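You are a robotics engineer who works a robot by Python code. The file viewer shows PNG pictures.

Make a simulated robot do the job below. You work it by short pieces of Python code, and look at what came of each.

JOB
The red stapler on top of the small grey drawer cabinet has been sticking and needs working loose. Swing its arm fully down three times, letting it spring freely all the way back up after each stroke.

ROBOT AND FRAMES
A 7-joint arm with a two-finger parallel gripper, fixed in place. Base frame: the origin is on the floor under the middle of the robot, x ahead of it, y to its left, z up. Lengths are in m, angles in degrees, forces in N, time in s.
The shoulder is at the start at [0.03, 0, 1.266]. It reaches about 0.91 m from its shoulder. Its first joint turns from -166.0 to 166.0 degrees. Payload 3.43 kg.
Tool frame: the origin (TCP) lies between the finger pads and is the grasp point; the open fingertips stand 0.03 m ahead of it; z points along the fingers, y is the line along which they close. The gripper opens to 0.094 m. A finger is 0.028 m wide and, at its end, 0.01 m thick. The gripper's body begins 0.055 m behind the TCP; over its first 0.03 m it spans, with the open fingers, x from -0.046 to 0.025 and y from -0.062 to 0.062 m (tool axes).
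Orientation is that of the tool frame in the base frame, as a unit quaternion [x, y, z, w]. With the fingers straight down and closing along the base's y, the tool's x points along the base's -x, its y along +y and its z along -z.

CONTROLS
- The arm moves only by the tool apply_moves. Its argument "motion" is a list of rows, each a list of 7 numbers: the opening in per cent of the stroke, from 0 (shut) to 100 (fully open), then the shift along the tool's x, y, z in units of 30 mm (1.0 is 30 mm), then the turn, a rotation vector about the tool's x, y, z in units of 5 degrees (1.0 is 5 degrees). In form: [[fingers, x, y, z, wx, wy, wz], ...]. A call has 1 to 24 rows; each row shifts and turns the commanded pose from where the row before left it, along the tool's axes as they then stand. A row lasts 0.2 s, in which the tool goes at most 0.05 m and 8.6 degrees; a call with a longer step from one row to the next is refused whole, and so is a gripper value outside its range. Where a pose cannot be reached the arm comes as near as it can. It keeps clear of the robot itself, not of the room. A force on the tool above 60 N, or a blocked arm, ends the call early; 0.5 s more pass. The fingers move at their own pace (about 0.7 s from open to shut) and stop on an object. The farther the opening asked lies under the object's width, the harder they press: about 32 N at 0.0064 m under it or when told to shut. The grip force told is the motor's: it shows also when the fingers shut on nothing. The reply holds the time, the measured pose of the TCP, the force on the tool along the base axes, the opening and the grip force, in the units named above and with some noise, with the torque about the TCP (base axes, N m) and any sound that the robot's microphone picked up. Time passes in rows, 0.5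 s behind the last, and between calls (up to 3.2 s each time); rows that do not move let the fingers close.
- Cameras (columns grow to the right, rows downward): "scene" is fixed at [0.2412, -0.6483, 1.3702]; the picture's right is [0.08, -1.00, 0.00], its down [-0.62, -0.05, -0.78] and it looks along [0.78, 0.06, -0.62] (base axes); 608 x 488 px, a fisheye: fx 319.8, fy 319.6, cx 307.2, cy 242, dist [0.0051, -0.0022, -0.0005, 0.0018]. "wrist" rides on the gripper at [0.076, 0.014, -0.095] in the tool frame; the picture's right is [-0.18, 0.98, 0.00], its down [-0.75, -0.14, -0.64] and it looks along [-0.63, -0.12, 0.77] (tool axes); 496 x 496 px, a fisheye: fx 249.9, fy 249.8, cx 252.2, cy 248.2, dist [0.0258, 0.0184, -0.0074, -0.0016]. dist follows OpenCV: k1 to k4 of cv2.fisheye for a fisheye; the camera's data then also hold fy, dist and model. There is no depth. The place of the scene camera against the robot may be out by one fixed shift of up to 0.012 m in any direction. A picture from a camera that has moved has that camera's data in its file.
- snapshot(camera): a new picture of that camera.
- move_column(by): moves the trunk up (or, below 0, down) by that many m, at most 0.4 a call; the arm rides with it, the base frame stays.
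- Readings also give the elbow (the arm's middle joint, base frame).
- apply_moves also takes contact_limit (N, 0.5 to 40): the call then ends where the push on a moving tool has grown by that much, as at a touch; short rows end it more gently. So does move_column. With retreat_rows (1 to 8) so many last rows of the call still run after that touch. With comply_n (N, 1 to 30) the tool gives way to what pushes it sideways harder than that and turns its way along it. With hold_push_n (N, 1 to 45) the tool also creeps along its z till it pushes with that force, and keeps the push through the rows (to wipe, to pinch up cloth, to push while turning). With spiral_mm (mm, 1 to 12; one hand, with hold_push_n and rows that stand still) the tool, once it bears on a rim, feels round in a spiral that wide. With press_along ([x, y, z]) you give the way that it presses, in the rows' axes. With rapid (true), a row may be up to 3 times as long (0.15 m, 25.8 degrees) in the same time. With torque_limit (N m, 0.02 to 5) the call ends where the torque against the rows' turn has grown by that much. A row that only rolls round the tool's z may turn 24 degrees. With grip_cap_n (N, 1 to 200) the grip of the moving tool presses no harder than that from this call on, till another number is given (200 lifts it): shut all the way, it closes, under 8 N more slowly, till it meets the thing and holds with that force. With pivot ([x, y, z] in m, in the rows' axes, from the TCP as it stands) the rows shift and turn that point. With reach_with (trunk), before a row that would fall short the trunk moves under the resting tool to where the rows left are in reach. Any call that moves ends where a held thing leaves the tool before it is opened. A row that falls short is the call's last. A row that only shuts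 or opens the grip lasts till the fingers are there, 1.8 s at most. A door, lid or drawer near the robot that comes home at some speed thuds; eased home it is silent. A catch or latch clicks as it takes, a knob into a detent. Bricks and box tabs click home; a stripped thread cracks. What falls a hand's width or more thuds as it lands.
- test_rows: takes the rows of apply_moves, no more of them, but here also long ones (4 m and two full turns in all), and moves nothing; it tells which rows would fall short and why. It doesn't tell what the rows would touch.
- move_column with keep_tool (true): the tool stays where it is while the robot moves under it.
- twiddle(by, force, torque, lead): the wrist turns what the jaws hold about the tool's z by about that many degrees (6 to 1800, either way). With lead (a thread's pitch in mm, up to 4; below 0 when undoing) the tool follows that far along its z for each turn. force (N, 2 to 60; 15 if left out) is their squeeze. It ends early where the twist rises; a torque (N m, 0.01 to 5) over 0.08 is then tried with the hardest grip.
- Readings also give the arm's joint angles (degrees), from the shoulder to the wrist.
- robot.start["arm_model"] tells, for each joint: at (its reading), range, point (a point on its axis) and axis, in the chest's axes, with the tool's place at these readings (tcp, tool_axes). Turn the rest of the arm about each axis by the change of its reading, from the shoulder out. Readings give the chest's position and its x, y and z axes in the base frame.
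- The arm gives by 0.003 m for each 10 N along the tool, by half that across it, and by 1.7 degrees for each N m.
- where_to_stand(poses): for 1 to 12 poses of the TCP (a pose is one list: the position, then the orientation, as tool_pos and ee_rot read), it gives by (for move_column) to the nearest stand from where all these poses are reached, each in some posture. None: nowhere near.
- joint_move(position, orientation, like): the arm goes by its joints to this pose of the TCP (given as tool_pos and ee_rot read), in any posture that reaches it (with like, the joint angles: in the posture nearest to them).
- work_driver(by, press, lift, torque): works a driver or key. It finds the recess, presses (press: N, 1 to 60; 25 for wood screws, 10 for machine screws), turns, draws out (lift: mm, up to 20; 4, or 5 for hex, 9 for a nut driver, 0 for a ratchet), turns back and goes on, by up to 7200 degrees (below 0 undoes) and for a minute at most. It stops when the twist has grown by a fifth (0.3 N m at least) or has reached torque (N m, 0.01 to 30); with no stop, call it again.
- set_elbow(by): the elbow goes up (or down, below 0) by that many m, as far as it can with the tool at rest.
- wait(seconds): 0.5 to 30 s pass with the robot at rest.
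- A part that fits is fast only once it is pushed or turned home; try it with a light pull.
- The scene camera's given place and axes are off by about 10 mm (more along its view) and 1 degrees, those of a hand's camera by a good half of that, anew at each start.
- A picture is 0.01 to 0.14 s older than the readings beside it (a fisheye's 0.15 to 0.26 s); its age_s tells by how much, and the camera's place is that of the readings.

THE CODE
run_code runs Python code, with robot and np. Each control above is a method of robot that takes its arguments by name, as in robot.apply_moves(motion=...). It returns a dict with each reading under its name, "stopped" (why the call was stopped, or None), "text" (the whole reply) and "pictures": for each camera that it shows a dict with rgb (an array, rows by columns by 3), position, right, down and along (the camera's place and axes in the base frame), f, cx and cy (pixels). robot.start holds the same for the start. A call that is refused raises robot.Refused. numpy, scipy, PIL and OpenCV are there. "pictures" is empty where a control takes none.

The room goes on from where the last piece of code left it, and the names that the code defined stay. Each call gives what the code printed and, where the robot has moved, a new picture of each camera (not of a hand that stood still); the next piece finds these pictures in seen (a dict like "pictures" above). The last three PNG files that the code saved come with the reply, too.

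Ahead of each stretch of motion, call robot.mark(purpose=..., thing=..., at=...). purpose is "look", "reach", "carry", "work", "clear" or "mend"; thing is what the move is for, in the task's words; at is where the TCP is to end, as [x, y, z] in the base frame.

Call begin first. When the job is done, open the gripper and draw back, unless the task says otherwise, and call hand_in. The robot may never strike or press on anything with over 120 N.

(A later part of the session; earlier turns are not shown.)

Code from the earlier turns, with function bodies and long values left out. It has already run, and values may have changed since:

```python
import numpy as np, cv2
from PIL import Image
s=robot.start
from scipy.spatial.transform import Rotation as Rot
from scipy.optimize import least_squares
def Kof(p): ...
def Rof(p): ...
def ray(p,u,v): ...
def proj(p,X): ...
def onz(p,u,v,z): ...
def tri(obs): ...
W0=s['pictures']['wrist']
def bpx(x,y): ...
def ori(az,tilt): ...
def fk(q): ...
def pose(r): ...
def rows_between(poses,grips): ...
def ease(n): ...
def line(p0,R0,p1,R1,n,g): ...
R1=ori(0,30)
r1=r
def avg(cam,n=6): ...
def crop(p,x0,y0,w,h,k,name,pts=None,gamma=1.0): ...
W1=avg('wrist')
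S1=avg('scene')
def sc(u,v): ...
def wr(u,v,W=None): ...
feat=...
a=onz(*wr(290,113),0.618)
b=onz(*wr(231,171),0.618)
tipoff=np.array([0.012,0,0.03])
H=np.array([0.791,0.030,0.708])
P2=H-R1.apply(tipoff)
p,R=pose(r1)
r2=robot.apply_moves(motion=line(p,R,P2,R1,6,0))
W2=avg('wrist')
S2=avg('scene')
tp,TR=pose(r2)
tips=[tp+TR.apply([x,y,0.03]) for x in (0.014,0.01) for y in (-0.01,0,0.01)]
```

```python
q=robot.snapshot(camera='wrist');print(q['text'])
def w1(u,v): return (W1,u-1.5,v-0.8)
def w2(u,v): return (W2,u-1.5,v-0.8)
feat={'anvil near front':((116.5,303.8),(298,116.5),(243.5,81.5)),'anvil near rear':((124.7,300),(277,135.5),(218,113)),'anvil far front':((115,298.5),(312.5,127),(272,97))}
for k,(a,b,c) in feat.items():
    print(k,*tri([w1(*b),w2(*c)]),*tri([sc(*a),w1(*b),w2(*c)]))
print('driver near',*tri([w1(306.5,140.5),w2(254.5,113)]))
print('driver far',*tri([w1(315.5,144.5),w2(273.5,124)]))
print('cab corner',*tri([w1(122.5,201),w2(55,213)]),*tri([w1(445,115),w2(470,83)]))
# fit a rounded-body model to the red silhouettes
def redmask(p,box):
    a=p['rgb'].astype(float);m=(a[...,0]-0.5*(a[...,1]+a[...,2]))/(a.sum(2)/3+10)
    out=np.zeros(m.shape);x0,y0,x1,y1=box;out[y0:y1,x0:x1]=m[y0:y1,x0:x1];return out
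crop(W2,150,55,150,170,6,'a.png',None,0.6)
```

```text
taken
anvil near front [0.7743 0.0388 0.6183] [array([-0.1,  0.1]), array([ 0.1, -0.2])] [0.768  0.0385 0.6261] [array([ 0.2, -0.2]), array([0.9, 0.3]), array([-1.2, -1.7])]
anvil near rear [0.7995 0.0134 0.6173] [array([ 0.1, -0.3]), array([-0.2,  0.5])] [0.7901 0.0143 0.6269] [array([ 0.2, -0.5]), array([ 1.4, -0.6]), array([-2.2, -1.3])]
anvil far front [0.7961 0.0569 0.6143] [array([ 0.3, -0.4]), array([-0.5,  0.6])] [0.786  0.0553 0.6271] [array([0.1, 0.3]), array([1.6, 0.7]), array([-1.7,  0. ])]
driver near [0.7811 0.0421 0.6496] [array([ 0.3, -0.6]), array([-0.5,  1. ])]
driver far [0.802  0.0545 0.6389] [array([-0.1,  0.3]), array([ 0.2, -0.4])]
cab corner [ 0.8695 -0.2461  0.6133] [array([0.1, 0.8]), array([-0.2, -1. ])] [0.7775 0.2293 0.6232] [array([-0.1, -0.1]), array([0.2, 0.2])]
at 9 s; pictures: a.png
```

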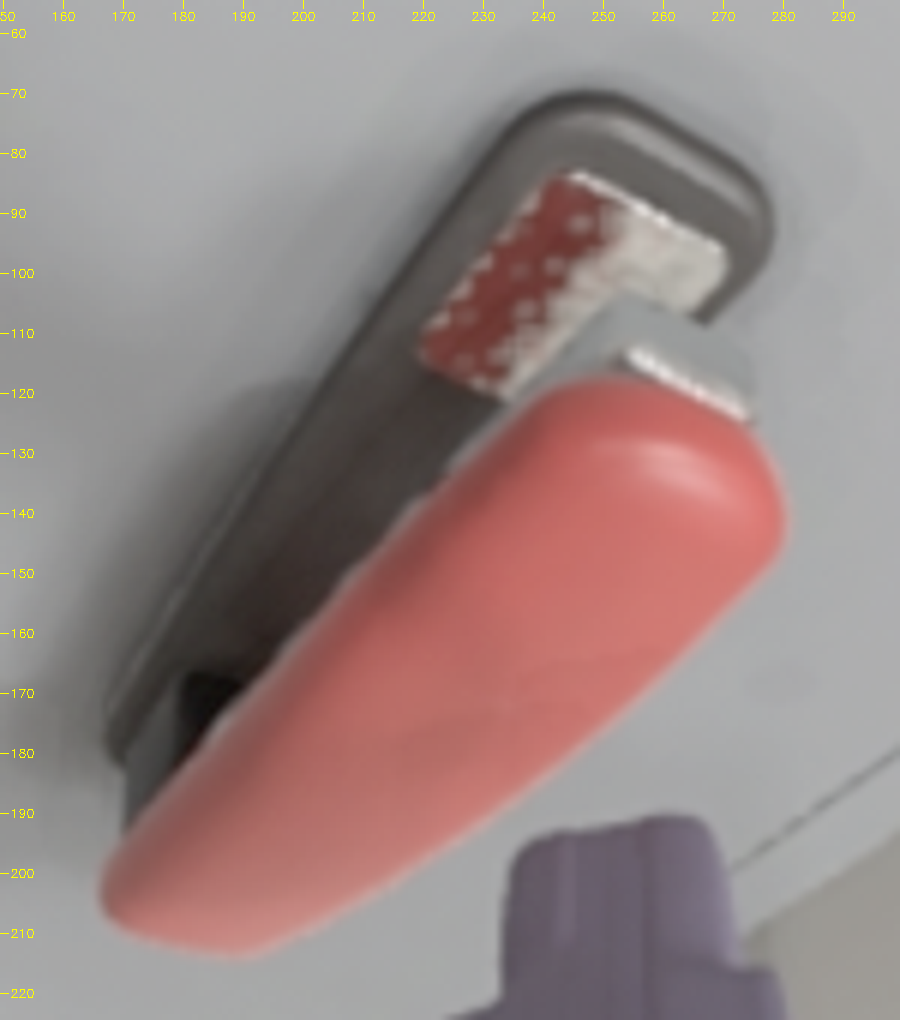

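```python
print({k:v for k,v in W2.items() if k!='rgb'})
def toolpose(W):
    # tool pose from a wrist camera pose, using the mount seen at start
    return None
p0,R0=pose(s)
for W,rr in ((W0,s),(W1,r1),(W2,r2)):
    tp,TR=pose(rr);print(TR.inv().apply(W['position']-tp),TR.inv().apply(W['along']),TR.inv().apply(W['right']))
def adj(p,x,local=True):
    q=dict(p);Rm=Rof(p)
    q['position']=p['position']+Rm@x[:3]
    Rn=Rm@Rot.from_rotvec(x[3:6]).as_matrix()
    q['right'],q['down'],q['along']=Rn.T
    return q
obs={ 'anf':{'S':(116.5,303.8),'W1':(298,116.5),'W2':(243.5,81.5)},
'anr':{'S':(124.7,300),'W1':(277,135.5),'W2':(218,113)},
'aff':{'S':(115,298.5),'W1':(312.5,127),'W2':(272,97)},
'cbn':{'S':(197.5,294),'W1':(122.5,201),'W2':(55,213)},
'cff':{'S':(80,295),'W1':(445,115),'W2':(470,83)},
'brn':{'S':(152,288),'W1':(227.5,176.5),'W2':(166.5,177)},
'floor':{'S':(160.3,421),'W0':(313.5,137)}}
names=list(obs)
cams={'S':S1,'W0':W0,'W1':W1,'W2':W2}
X0=np.array([tri([(cams[c],*uv) for c,uv in obs[n].items()])[0] for n in names])
def res(x):
    C={'S':adj(S1,x[:6]),'W0':adj(W0,x[6:12]),'W1':adj(W1,x[6:12]),'W2':adj(W2,x[6:12])}
    X=x[12:].reshape(-1,3);e=[x[:3]/0.012,x[3:6]/0.015,x[6:9]/0.004,x[9:12]/0.008]
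    for n,P in zip(names,X):
        for c,uv in obs[n].items(): e.append((proj(C[c],P)[0]-uv)/(0.6 if c=='S' else 1.0))
    e.append([X[-1,2]/0.004,(X[3,2]-X[4,2])/0.001,(X[0,2]-X[1,2])/0.0005,(X[0,2]-X[2,2])/0.0005,(X[5,2]-X[3,2]-0.003)/0.002])
    for rr,uv in ((r1,(105.2,293.2)),(r2,(113.9,283.5))):
        tp,TR=pose(rr);e.append((proj(C['S'],tp+TR.apply([0.013,-0.009,0.03]))[0]-uv)/0.6)
    tp,TR=pose(s);e.append((proj(C['S'],tp+TR.apply([0.013,-0.056,0.03]))[0]-(81.6,402))/0.8)
    tp,TR=pose(r1);e.append((proj(C['W1'],tp+TR.apply([0.0135,0,0.03]))[0]-(251,191.8))/1.0)
    return np.concatenate([np.ravel(a) for a in e])
sol=least_squares(res,np.r_[np.zeros(12),X0.ravel()])
print(sol.cost,sol.x[:12]);print(dict(zip(names,sol.x[12:].reshape(-1,3))));print(np.round(sol.fun,1))
xs,xw=sol.x[:6],sol.x[6:12]
```

```text
{'position': array([0.6738, 0.0463, 0.7813]), 'right': array([0.1546, 0.9836, 0.0933]), 'down': array([ 0.3312, -0.1406,  0.933 ]), 'along': array([ 0.9308, -0.1134, -0.3475]), 'f': 249.9, 'cx': 252.2, 'cy': 248.2, 'fy': 249.8, 'dist': array([ 0.0258,  0.0184, -0.0074, -0.0016]), 'model': 'fisheye', 'age_s': 0.199}
[ 0.0768  0.0127 -0.0953] [-0.6305 -0.1191  0.767 ] [-0.1859  0.9825 -0.0002]
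[ 0.0764  0.0135 -0.0968] [-0.6299 -0.1195  0.7675] [-0.185   0.9828  0.0011]
[ 0.0754  0.0133 -0.095 ] [-0.6302 -0.1166  0.7676] [-0.1843  0.9829 -0.0021]
7.786157221094883 [ 0.0069 -0.0014 -0.008  -0.0116 -0.0081 -0.0043 -0.0016 -0.0001 -0.0012
 -0.0014  0.0052  0.0038]
{'anf': array([0.7696, 0.0396, 0.6257]), 'anr': array([0.7929, 0.0156, 0.6257]), 'aff': array([0.7877, 0.0571, 0.6257]), 'cbn': array([ 0.8661, -0.2377,  0.6175]), 'cff': array([0.7818, 0.2394, 0.6177]), 'brn': array([ 0.8635, -0.0597,  0.6187]), 'floor': array([ 0.5832,  0.0456, -0.0001])}
[ 0.6 -0.1 -0.7 -0.8 -0.5 -0.3 -0.4 -0.  -0.3 -0.2  0.7  0.5  0.3 -0.3
  0.   0.5  0.  -0.5  0.5 -0.9  0.7 -0.4 -0.4 -0.1  0.3  0.8  0.8  0.1
 -0.4  0.2  0.5 -0.4  0.8  0.4 -0.6 -1.  -1.  -0.2 -0.4 -1.3 -0.2  0.8
 -0.5  0.8  0.5  0.2 -0.4  0.6 -0.1  0.1 -0.   0.2 -0.  -0.1 -0.   0.
 -0.9  0.   0.3 -0.1  0.  -0.1 -0.1 -0.1  0.1]
at 9 s; pictures: none, as the robot has not moved
```

```python
from scipy.ndimage import map_coordinates
CS,C1,C2=adj(S2,xs),adj(W1,xw),adj(W2,xw)
O=np.array([0.7787,0.0483,0.]);an=np.radians(-45.8);U=np.array([np.cos(an),np.sin(an),0]);V=np.array([-np.sin(an),np.cos(an),0]);Z=np.array([0,0,1.])
mS=redmask(CS,(100,265,160,300));m1=redmask(C1,(220,138,330,210));m2=redmask(C2,(150,116,290,220))
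m1[190:215,234:272]=1
def inside(X):
    ok=np.ones(len(X),bool)
    for C,m in ((CS,mS),(C1,m1),(C2,m2)):
        uv=proj(C,X);ok&=map_coordinates(m,[uv[:,1],uv[:,0]],order=1)>0.35
    return ok
vs=np.arange(-0.03,0.03,0.0005);zs=np.arange(0.63,0.70,0.0005)
tiles=[]
for u in (0.0,0.005,0.01,0.02,0.03,0.04,0.06,0.08,0.10,0.12,0.13,0.14):
    vv,zz=np.meshgrid(vs,zs);X=O+u*U+vv.reshape(-1,1)*V+zz.reshape(-1,1)*Z
    ok=inside(X).reshape(vv.shape)
    if ok.any(): print(u,'v',vv[ok].min().round(4),vv[ok].max().round(4),'z',zz[ok].min().round(4),zz[ok].max().round(4),'centre top',zz[:,60][ok[:,60]].max().round(4) if ok[:,60].any() else None, 'centroid',vv[ok].mean().round(4),zz[ok].mean().round(4))
    t=(ok[::-1]*200).astype(np.uint8);t[:,60]=255;t[:,0]=90;t[0]=90;tiles.append(t)
Image.fromarray(np.vstack([np.hstack(tiles[:6]),np.hstack(tiles[6:])])).resize((1440,560)).save('a.png')
print('driver',tri([(C1,306.5,140.5),(C2,254.5,113)]),tri([(C1,315.5,144.5),(C2,273.5,124)]))
def onplane(C,u,v,voff):
    d=ray(C,u,v);t=(voff-(C['position']-O)@V)/(d@V);X=C['position']+t*d-O;return np.array([X@U,X@V,X@Z])
print('mag bottom near corner',onplane(C2,253,103.5,-0.009),'far',onplane(C2,274,114,0.009))
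print('driver',onplane(C2,254.5,113,-0.008),onplane(C2,273.5,124,0.008))
print('hinge block',onplane(C2,179,167,-0.014),onplane(C2,170,183,-0.014),onplane(C2,170,194,-0.014))
```

```text
0.0 v -0.022 0.01 z 0.6605 0.6855 centre top 0.6775 centroid -0.0056 0.6722
0.005 v -0.03 0.0175 z 0.652 0.6995 centre top 0.682 centroid -0.0061 0.6734
0.01 v -0.03 0.0235 z 0.6435 0.6995 centre top 0.684 centroid -0.0027 0.6702
0.02 v -0.03 0.0295 z 0.63 0.6995 centre top 0.6845 centroid 0.0014 0.6654
0.03 v -0.03 0.0295 z 0.63 0.6995 centre top 0.685 centroid 0.0014 0.6653
0.04 v -0.03 0.0295 z 0.63 0.6995 centre top 0.685 centroid 0.0013 0.6649
0.06 v -0.03 0.0295 z 0.63 0.6995 centre top 0.6835 centroid 0.001 0.6638
0.08 v -0.0295 0.0295 z 0.63 0.6905 centre top 0.6805 centroid 0.002 0.66
0.1 v -0.0235 0.0295 z 0.63 0.6785 centre top 0.6765 centroid 0.0045 0.6541
0.12 v -0.017 0.0295 z 0.63 0.6665 centre top 0.6665 centroid 0.0067 0.6476
0.13 v -0.0135 0.0295 z 0.63 0.6605 centre top 0.6605 centroid 0.0082 0.6448
driver (array([0.7762, 0.0427, 0.6557]), [array([ 0.3, -0.5]), array([-0.5,  0.9])]) (array([0.7955, 0.0548, 0.6464]), [array([-0.2,  0.3]), array([ 0.2, -0.5])])
mag bottom near corner [-0.0017 -0.009   0.6516] far [-0.0013  0.009   0.6494]
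driver [-0.0006 -0.008   0.6593] [0.0003 0.008  0.6588]
hinge block [ 0.1012 -0.014   0.6304] [ 0.1238 -0.014   0.6339] [ 0.1214 -0.014   0.6484]
at 9 s; pictures: a.png
```

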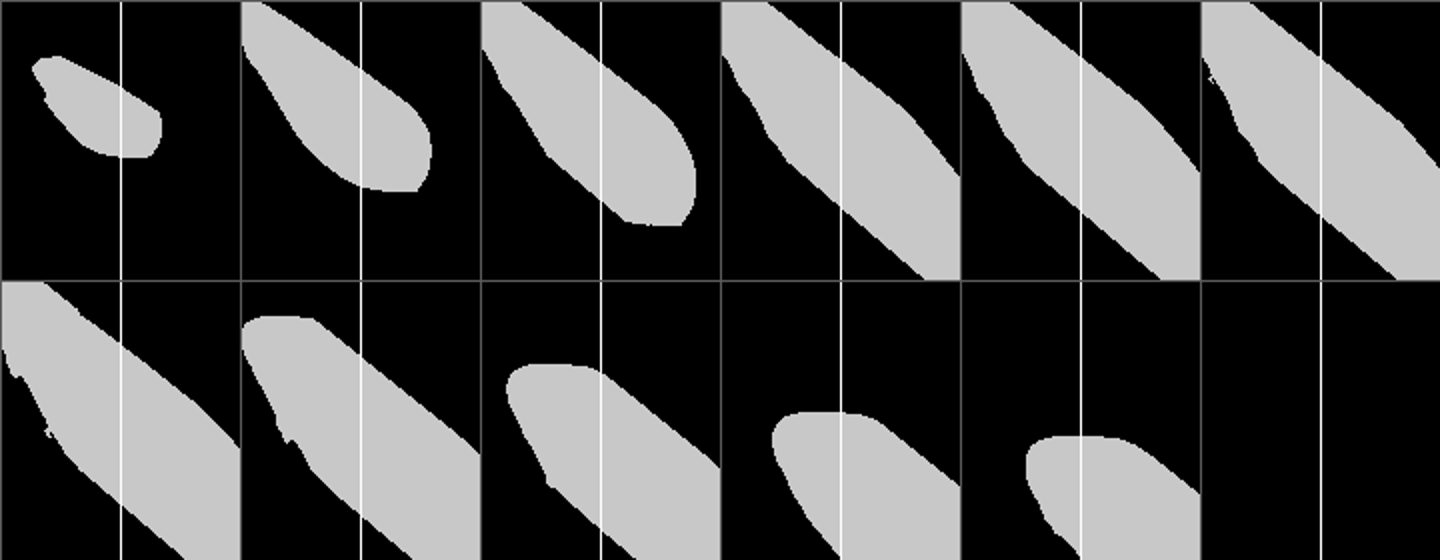

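```python
tipoff=np.array([0.0135,0,0.03])
def tip(r):
    p,R=pose(r);return p+R.apply(tipoff)
def st(X): X=X-O;return np.array([X@U,X@V,X@Z])
def arc(z,u0=0.024,z0=0.679,uh=0.115,zh=0.640):
    if z>=z0: return O+u0*U+z*Z
    rad=np.hypot(uh-u0,z0-zh)
    return O+(uh-np.sqrt(rad**2-(z-zh)**2))*U+z*Z
def follow(r,pts,g=0,start=None):
    p,R=pose(r);t=tip(r) if start is None else start
    ps=[(t,R)]+[(np.array(x),R) for x in pts]
    return rows_between(ps,[g]*len(pts))
def rep(r):
    f=np.array(r['ft_force'])
    print('t',r['time'],'tip',st(tip(r)),'F(u,v,z)',np.round([f@U,f@V,f[2]],1),'T',r['ft_torque'],'stopped',r['stopped'])
t0=tip(r2)
pts=[t0+(arc(0.684)-t0)*k for k in (0.33,0.67,1)]+[arc(z) for z in (0.679,0.675,0.671,0.667)]
robot.mark(purpose='work',thing='red stapler',at=(pts[-1]-R1.apply(tipoff)).tolist())
r3=robot.apply_moves(motion=follow(r2,pts),contact_limit=15)
print(r3['text']);rep(r3)
W3=avg('wrist',4);S3=avg('scene',4)
crop(W3,140,80,170,170,6,'a.png',None,0.7)
crop(S3,80,262,80,55,13,'b.png',None,0.7)
```

```text
time: 11.0
tool_pos: [0.7904, 0.0314, 0.7025]
ee_rot: [-0.002, 0.966, 0.0, 0.26]
ft_force: [-0.7, 0.4, 3.5]
ft_torque: [-0.04, 0.02, 0.01]
width: 0.0003
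gripper_force: 25.7
joint angles: [-3.4, 77.8, -1.7, 48.4, -0.1, 23.8, 3.4]
elbow: [0.3934, 0.0204, 1.0508]
joints allow a turn about the tool's z of: [200.0, -200.0]
trunk travel left (down, up): [-0.015, 0.575]
chest position: [-0.0013, -0.0004, 1.006]
chest axes: [[1.0, -0.0002, 0.0], [0.0002, 1.0, 0.0001], [0.0, -0.0001, 1.0]]
t 11.0 tip [ 0.0226 -0.001   0.6698] F(u,v,z) [-0.8 -0.2  3.5] T [-0.04, 0.02, 0.01] stopped None
at 11 s; pictures: scene, wrist, a.png, b.png
```

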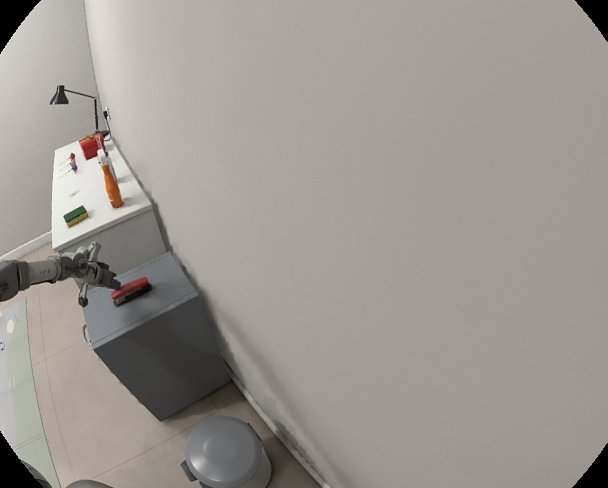

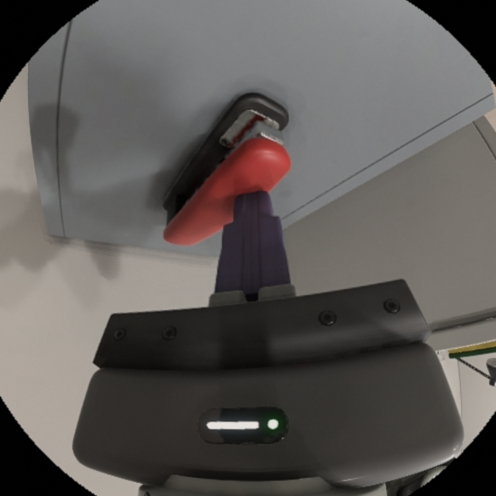

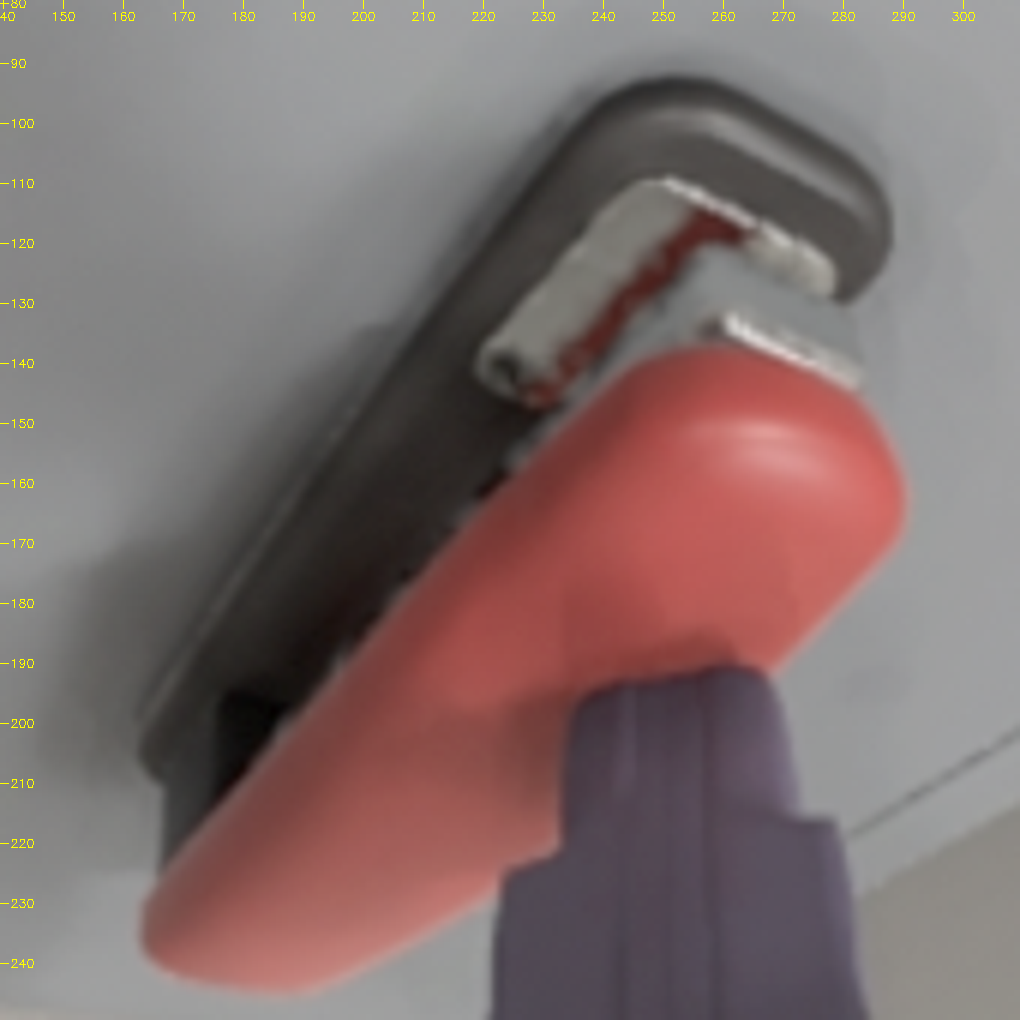

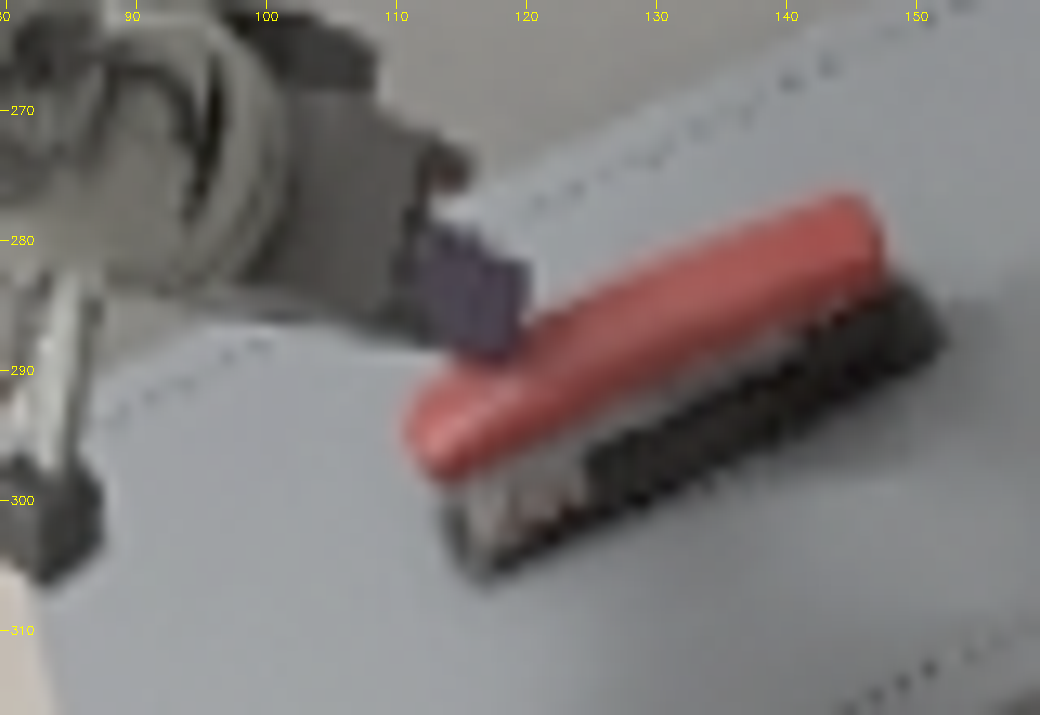

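```python
C3=adj(W3,xw)
print('anvil',st(onz(C3,247,108,0.6257)),st(onz(C3,281,125,0.6257)))
print('mag bottom',onplane(C3,258,120.5,-0.009),'driver',onplane(C3,260.5,133,-0.008),onplane(C3,282,144,0.008))
zs_=[0.665,0.661,0.657,0.654,0.651,0.648,0.645,0.642]
pts=[arc(z,z0=0.681) for z in zs_]
robot.mark(purpose='work',thing='red stapler',at=(arc(0.656)-R1.apply(tipoff)).tolist())
r4=robot.apply_moves(motion=follow(r3,pts,start=arc(0.668)),contact_limit=22)
print(r4['text']);rep(r4)
W4=avg('wrist',4);S4=avg('scene',4)
crop(W4,140,80,170,170,6,'a.png',None,0.7)
crop(S4,80,262,80,55,13,'b.png',None,0.7)
```

```text
anvil [ 0.0005 -0.0146  0.6257] [-0.0003  0.0115  0.6257]
mag bottom [-0.001  -0.009   0.6352] driver [-0.0002 -0.008   0.6445] [-0.0003  0.008   0.6448]
time: 13.1
tool_pos: [0.7871, 0.0309, 0.6963]
ee_rot: [-0.002, 0.963, -0.002, 0.27]
ft_force: [-2.4, -2.1, 4.7]
ft_torque: [-0.07, 0.02, -0.02]
width: 0.0003
gripper_force: 24.8
joint angles: [-3.9, 77.8, -2.4, 49.8, -0.2, 21.3, 4.1]
elbow: [0.3924, 0.0226, 1.0463]
joints allow a turn about the tool's z of: [200.0, -210.0]
trunk travel left (down, up): [-0.016, 0.574]
chest position: [-0.0015, -0.0004, 1.0058]
chest axes: [[1.0, 0.0003, 0.0002], [-0.0003, 1.0, 0.0001], [-0.0002, -0.0001, 1.0]]
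heard: thud
stopped in row 8: the force on the tool changed by as much as was asked; the commanded pose now lies on the row's line, as far along as the tool got
t 13.1 tip [ 0.0213 -0.0033  0.6637] F(u,v,z) [-0.2 -3.2  4.7] T [-0.07, 0.02, -0.02] stopped stopped in row 8: the force on the tool changed by as much as was asked; the commanded pose now lies on the row's line, as far along as the tool got
at 13 s; pictures: scene, wrist, a.png, b.png
```

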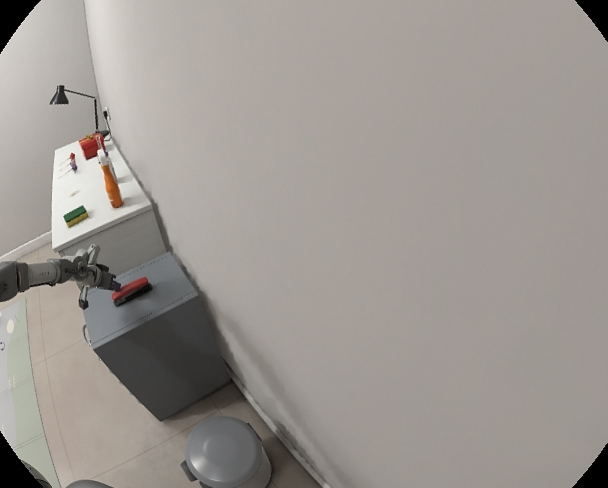

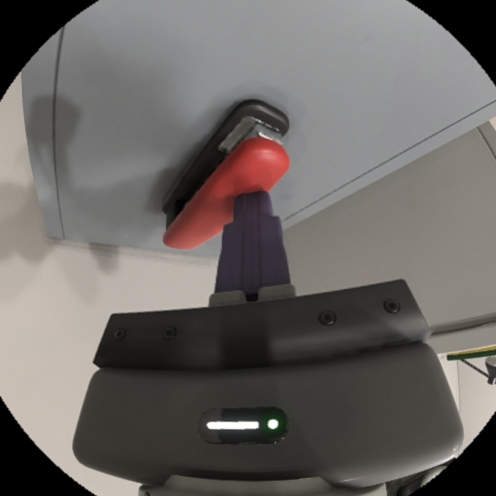

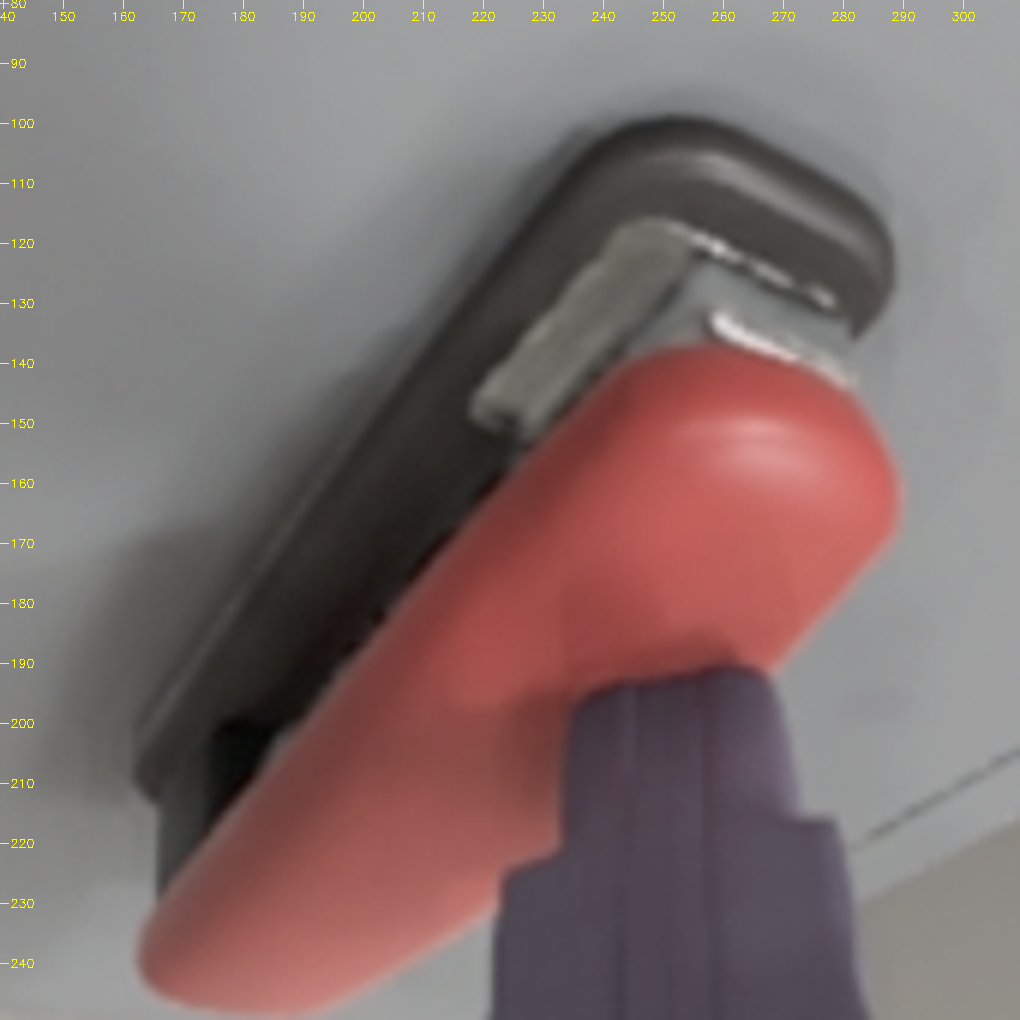

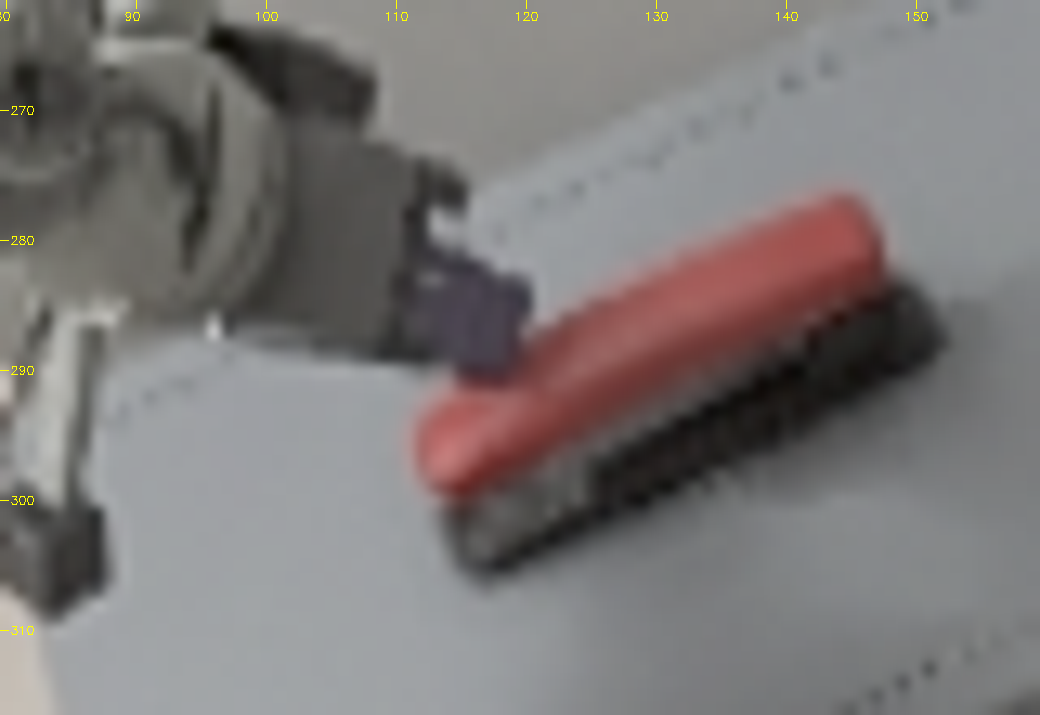

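```python
C4=adj(W4,xw)
print('anvil',st(onz(C4,246.5,115,0.6257)),st(onz(C4,281,131,0.6257)))
print('mag bottom',onplane(C4,256,122.5,-0.009),'driver',onplane(C4,258.5,133,-0.008),onplane(C4,281,144,0.008))
print('base rear',st(onz(C4,161.5,208,0.6187)),st(onz(C3,162,204,0.6187)),st(onz(C2,166.5,177,0.6187)))
crop(W4,215,100,85,65,12,'a.png',None,0.8)
crop(W3,215,100,85,65,12,'b.png',None,0.8)
```

```text
anvil [ 0.0015 -0.0127  0.6257] [0.0005 0.0131 0.6257]
mag bottom [-0.0013 -0.009   0.6328] driver [-0.0009 -0.008   0.6404] [-0.0014  0.008   0.641 ]
base rear [ 0.1393 -0.0154  0.6187] [ 0.1367 -0.0176  0.6187] [ 0.1353 -0.0146  0.6187]
at 13 s; pictures: a.png, b.png
```

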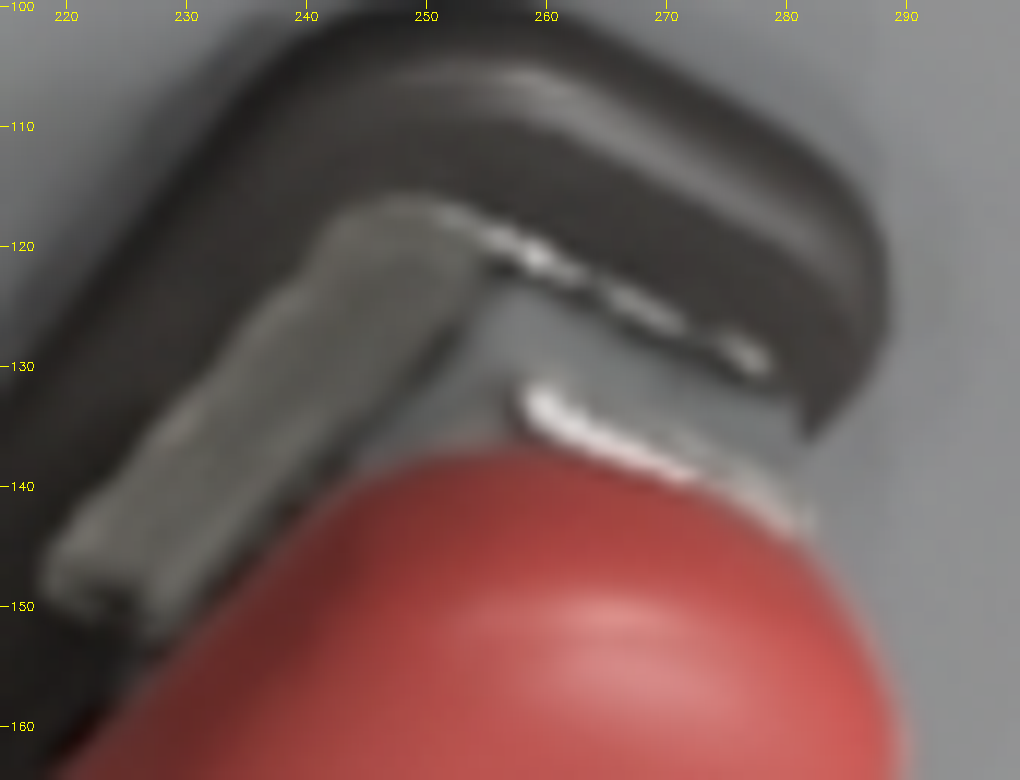

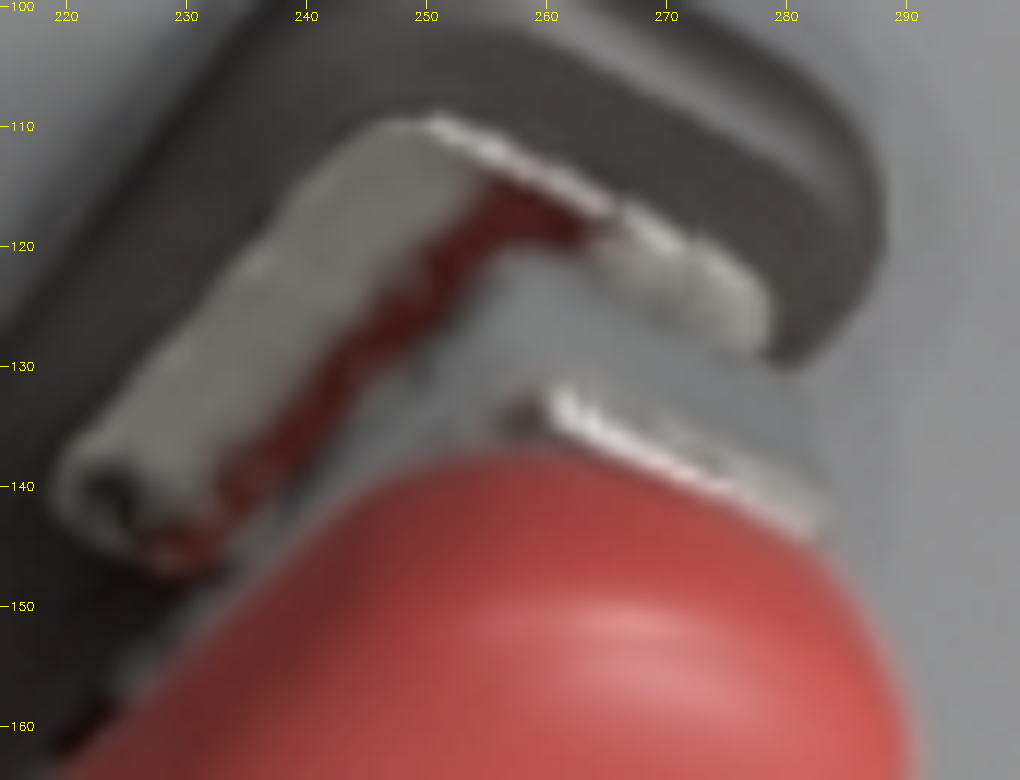

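```python
t4=tip(r4)
d=np.array([0.0015,0.0015,-0.011])
pts=[t4+d*k for k in (0.3,0.55,0.8,1,1,1)]
robot.mark(purpose='work',thing='red stapler',at=(arc(0.659)-R1.apply(tipoff)).tolist())
r5=robot.apply_moves(motion=follow(r4,pts))
print(r5['text']);rep(r5)
W5=avg('wrist',4);S5=avg('scene',4)
crop(W5,215,100,85,65,12,'a.png',None,0.8)
crop(S5,80,262,80,55,13,'b.png',None,0.7)
```

```text
time: 14.4
tool_pos: [0.787, 0.031, 0.6958]
ee_rot: [0.0, 0.962, -0.005, 0.273]
ft_force: [-7.3, -2.6, 24.7]
mean force: [-7.2, -2.58, 23.77]
ft_torque: [-0.2, 0.14, -0.07]
width: 0.0003
gripper_force: 24.4
joint angles: [-4.1, 78.3, -2.6, 49.3, -0.2, 21.0, 4.4]
elbow: [0.3903, 0.0247, 1.0453]
joints allow a turn about the tool's z of: [200.0, -210.0]
trunk travel left (down, up): [-0.016, 0.574]
chest position: [-0.0017, 0.0002, 1.0051]
chest axes: [[1.0, -0.0001, 0.0024], [0.0, 1.0, 0.0003], [-0.0024, -0.0003, 1.0]]
t 14.4 tip [ 0.0214 -0.0033  0.6632] F(u,v,z) [-3.2 -7.  24.7] T [-0.2, 0.14, -0.07] stopped None
at 14 s; pictures: scene, wrist, a.png, b.png
```

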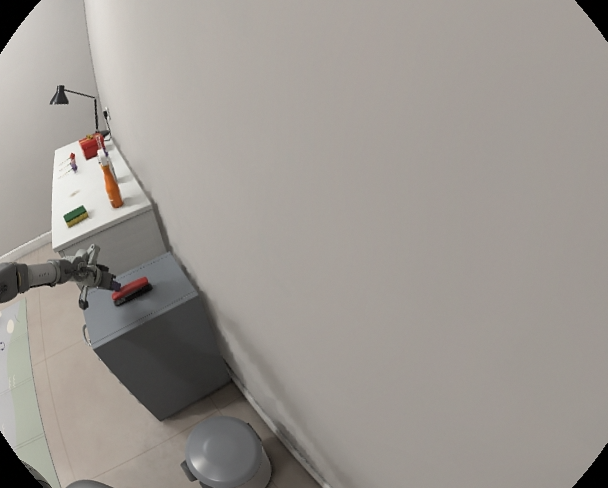

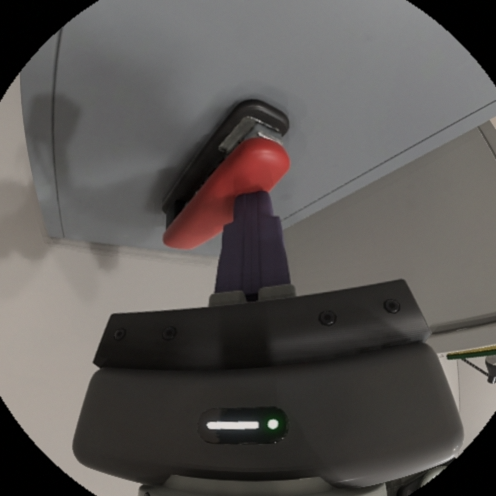

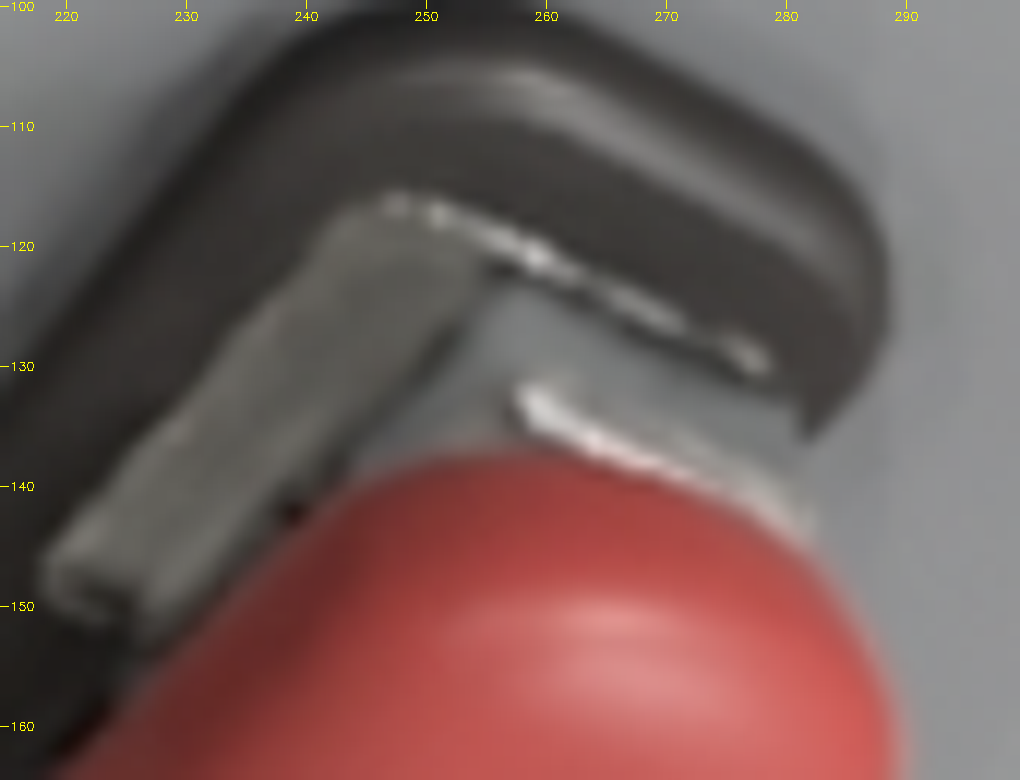

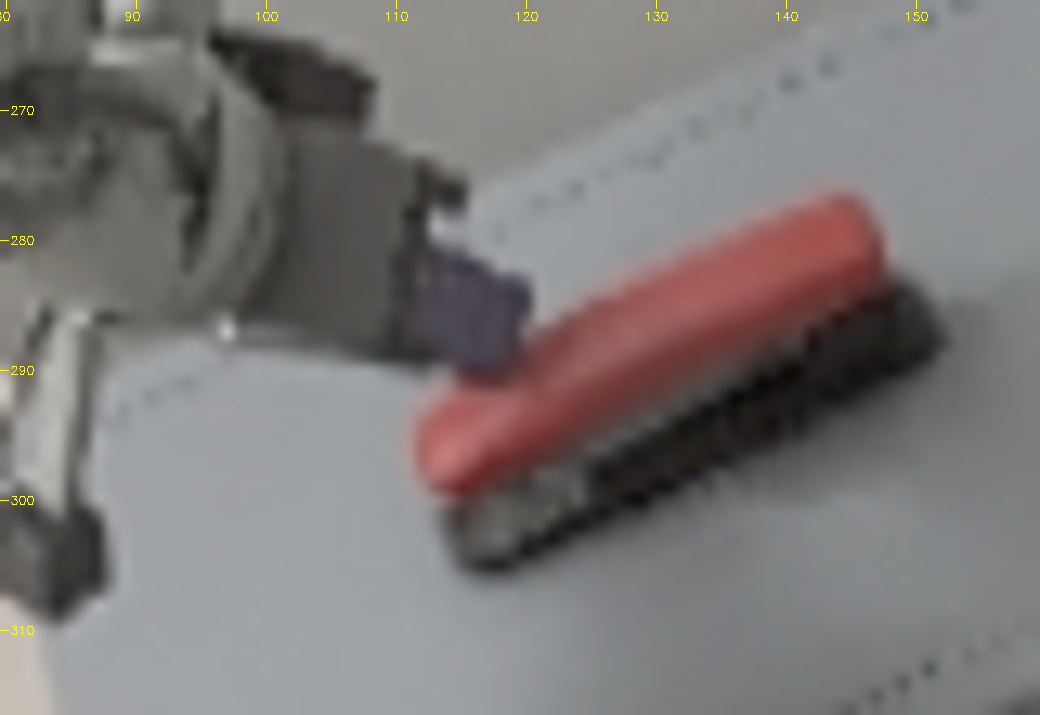

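```python
C5=adj(W5,xw)
for nm,C,a,b,an_ in (('r2',C2,(253,103),(274.5,113.5),((243.5,81.5),(272,96))),('r3',C3,(257.5,120),(281.5,130.5),((246.5,108),(280.5,123.5))),('r5',C5,(255.5,122),(281,133),((246,114.5),(280.5,130)))):
    print(nm,'anvil',[st(onz(C,*x,0.6257)) for x in an_])
    for z in (0.6257,0.628,0.631,0.635,0.64,0.65):
        A,B=st(onz(C,*a,z)),st(onz(C,*b,z));print('  ',z,(A+B)/2,round(np.linalg.norm(A-B),4))
W5b=avg('wrist',12)
crop(W5b,150,90,150,170,6,'a.png',None,0.45)
```

```text
r2 anvil [array([ 0.0002, -0.0123,  0.6257]), array([-0.001 ,  0.0121,  0.6257])]
   0.6257 [0.0113 0.0146 0.6257] 0.0201
   0.628 [0.0101 0.0133 0.628 ] 0.0198
   0.631 [0.0085 0.0115 0.631 ] 0.0195
   0.635 [0.0063 0.0091 0.635 ] 0.0189
   0.64 [0.0037 0.0061 0.64  ] 0.0183
   0.65 [-0.0016  0.0001  0.65  ] 0.017
r3 anvil [array([ 0.0006, -0.0149,  0.6257]), array([-0.0011,  0.0104,  0.6257])]
   0.6257 [0.0039 0.0057 0.6257] 0.0188
   0.628 [0.0025 0.0041 0.628 ] 0.0184
   0.631 [0.0007 0.0021 0.631 ] 0.0179
   0.635 [-0.0017 -0.0007  0.635 ] 0.0173
   0.64 [-0.0048 -0.0042  0.64  ] 0.0165
   0.65 [-0.0108 -0.0112  0.65  ] 0.015
r5 anvil [array([ 0.0024, -0.0138,  0.6257]), array([0.0012, 0.0116, 0.6257])]
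   0.6257 [0.0036 0.004  0.6257] 0.0193
   0.628 [0.0021 0.0023 0.628 ] 0.0189
   0.631 [0.0001 0.0002 0.631 ] 0.0184
   0.635 [-0.0026 -0.0028  0.635 ] 0.0177
   0.64 [-0.0059 -0.0064  0.64  ] 0.0169
   0.65 [-0.0125 -0.0137  0.65  ] 0.0152
at 14 s; pictures: a.png
```

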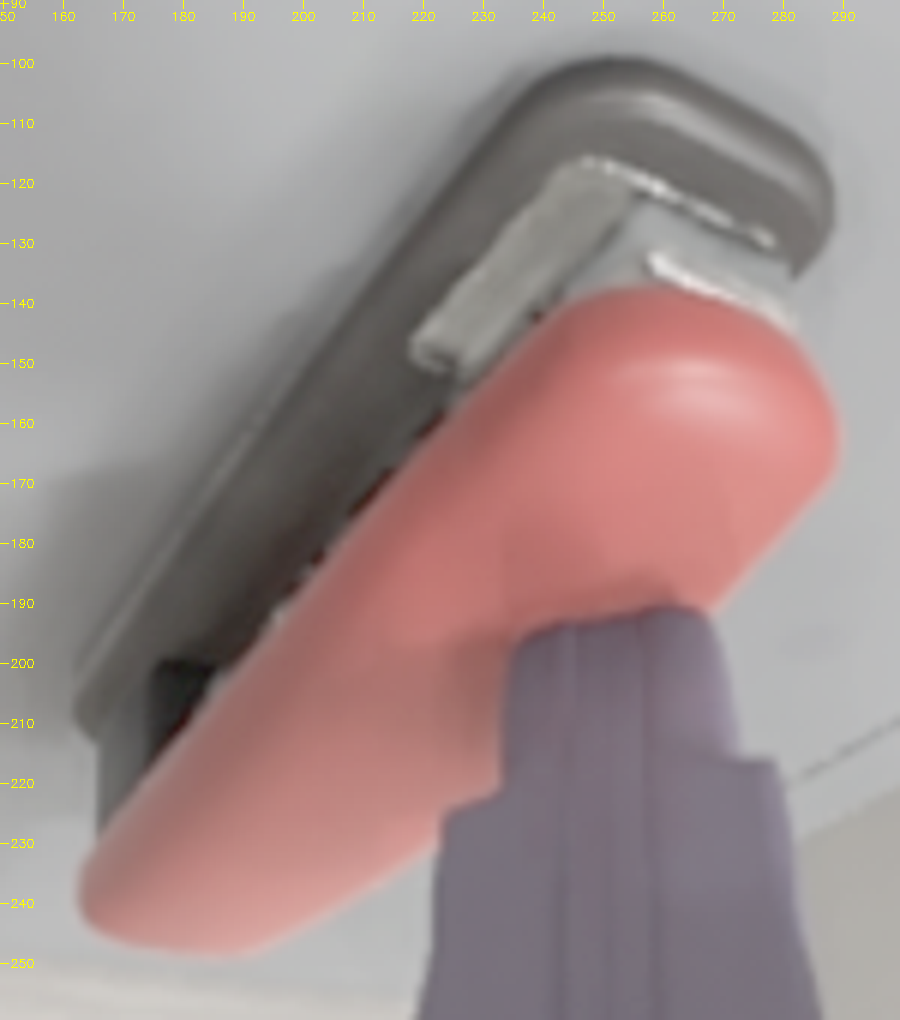

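```python
t5=tip(r5)
d2=np.array([-0.0012,-0.0008,-0.011])
pts=[t5+d2*k for k in (0.3,0.55,0.8,1,1,1)]
robot.mark(purpose='work',thing='red stapler',at=(arc(0.659)-R1.apply(tipoff)).tolist())
r6=robot.apply_moves(motion=follow(r5,pts))
print(r6['text']);rep(r6)
W6=avg('wrist',4);S6=avg('scene',4)
crop(W6,215,100,85,65,12,'a.png',None,0.8)
crop(S6,80,262,80,55,13,'b.png',None,0.7)
```

```text
time: 15.7
tool_pos: [0.7874, 0.0334, 0.6953]
ee_rot: [-0.001, 0.961, -0.004, 0.277]
ft_force: [-9.9, -3.1, 42.4]
mean force: [-10.37, -2.42, 42.16]
ft_torque: [-0.23, 0.15, -0.03]
width: 0.0003
gripper_force: 25.0
joint angles: [-4.2, 78.6, -2.8, 49.0, -0.2, 20.6, 4.5]
elbow: [0.3928, 0.0239, 1.0405]
joints allow a turn about the tool's z of: [200.0, -210.0]
trunk travel left (down, up): [-0.016, 0.574]
chest position: [-0.0033, -0.0004, 1.0067]
chest axes: [[1.0, 0.0, 0.0042], [0.0, 1.0, 0.0003], [-0.0042, -0.0003, 1.0]]
t 15.7 tip [ 0.0201 -0.0011  0.6627] F(u,v,z) [-4.7 -9.3 42.4] T [-0.23, 0.15, -0.03] stopped None
at 16 s; pictures: scene, wrist, a.png, b.png
```

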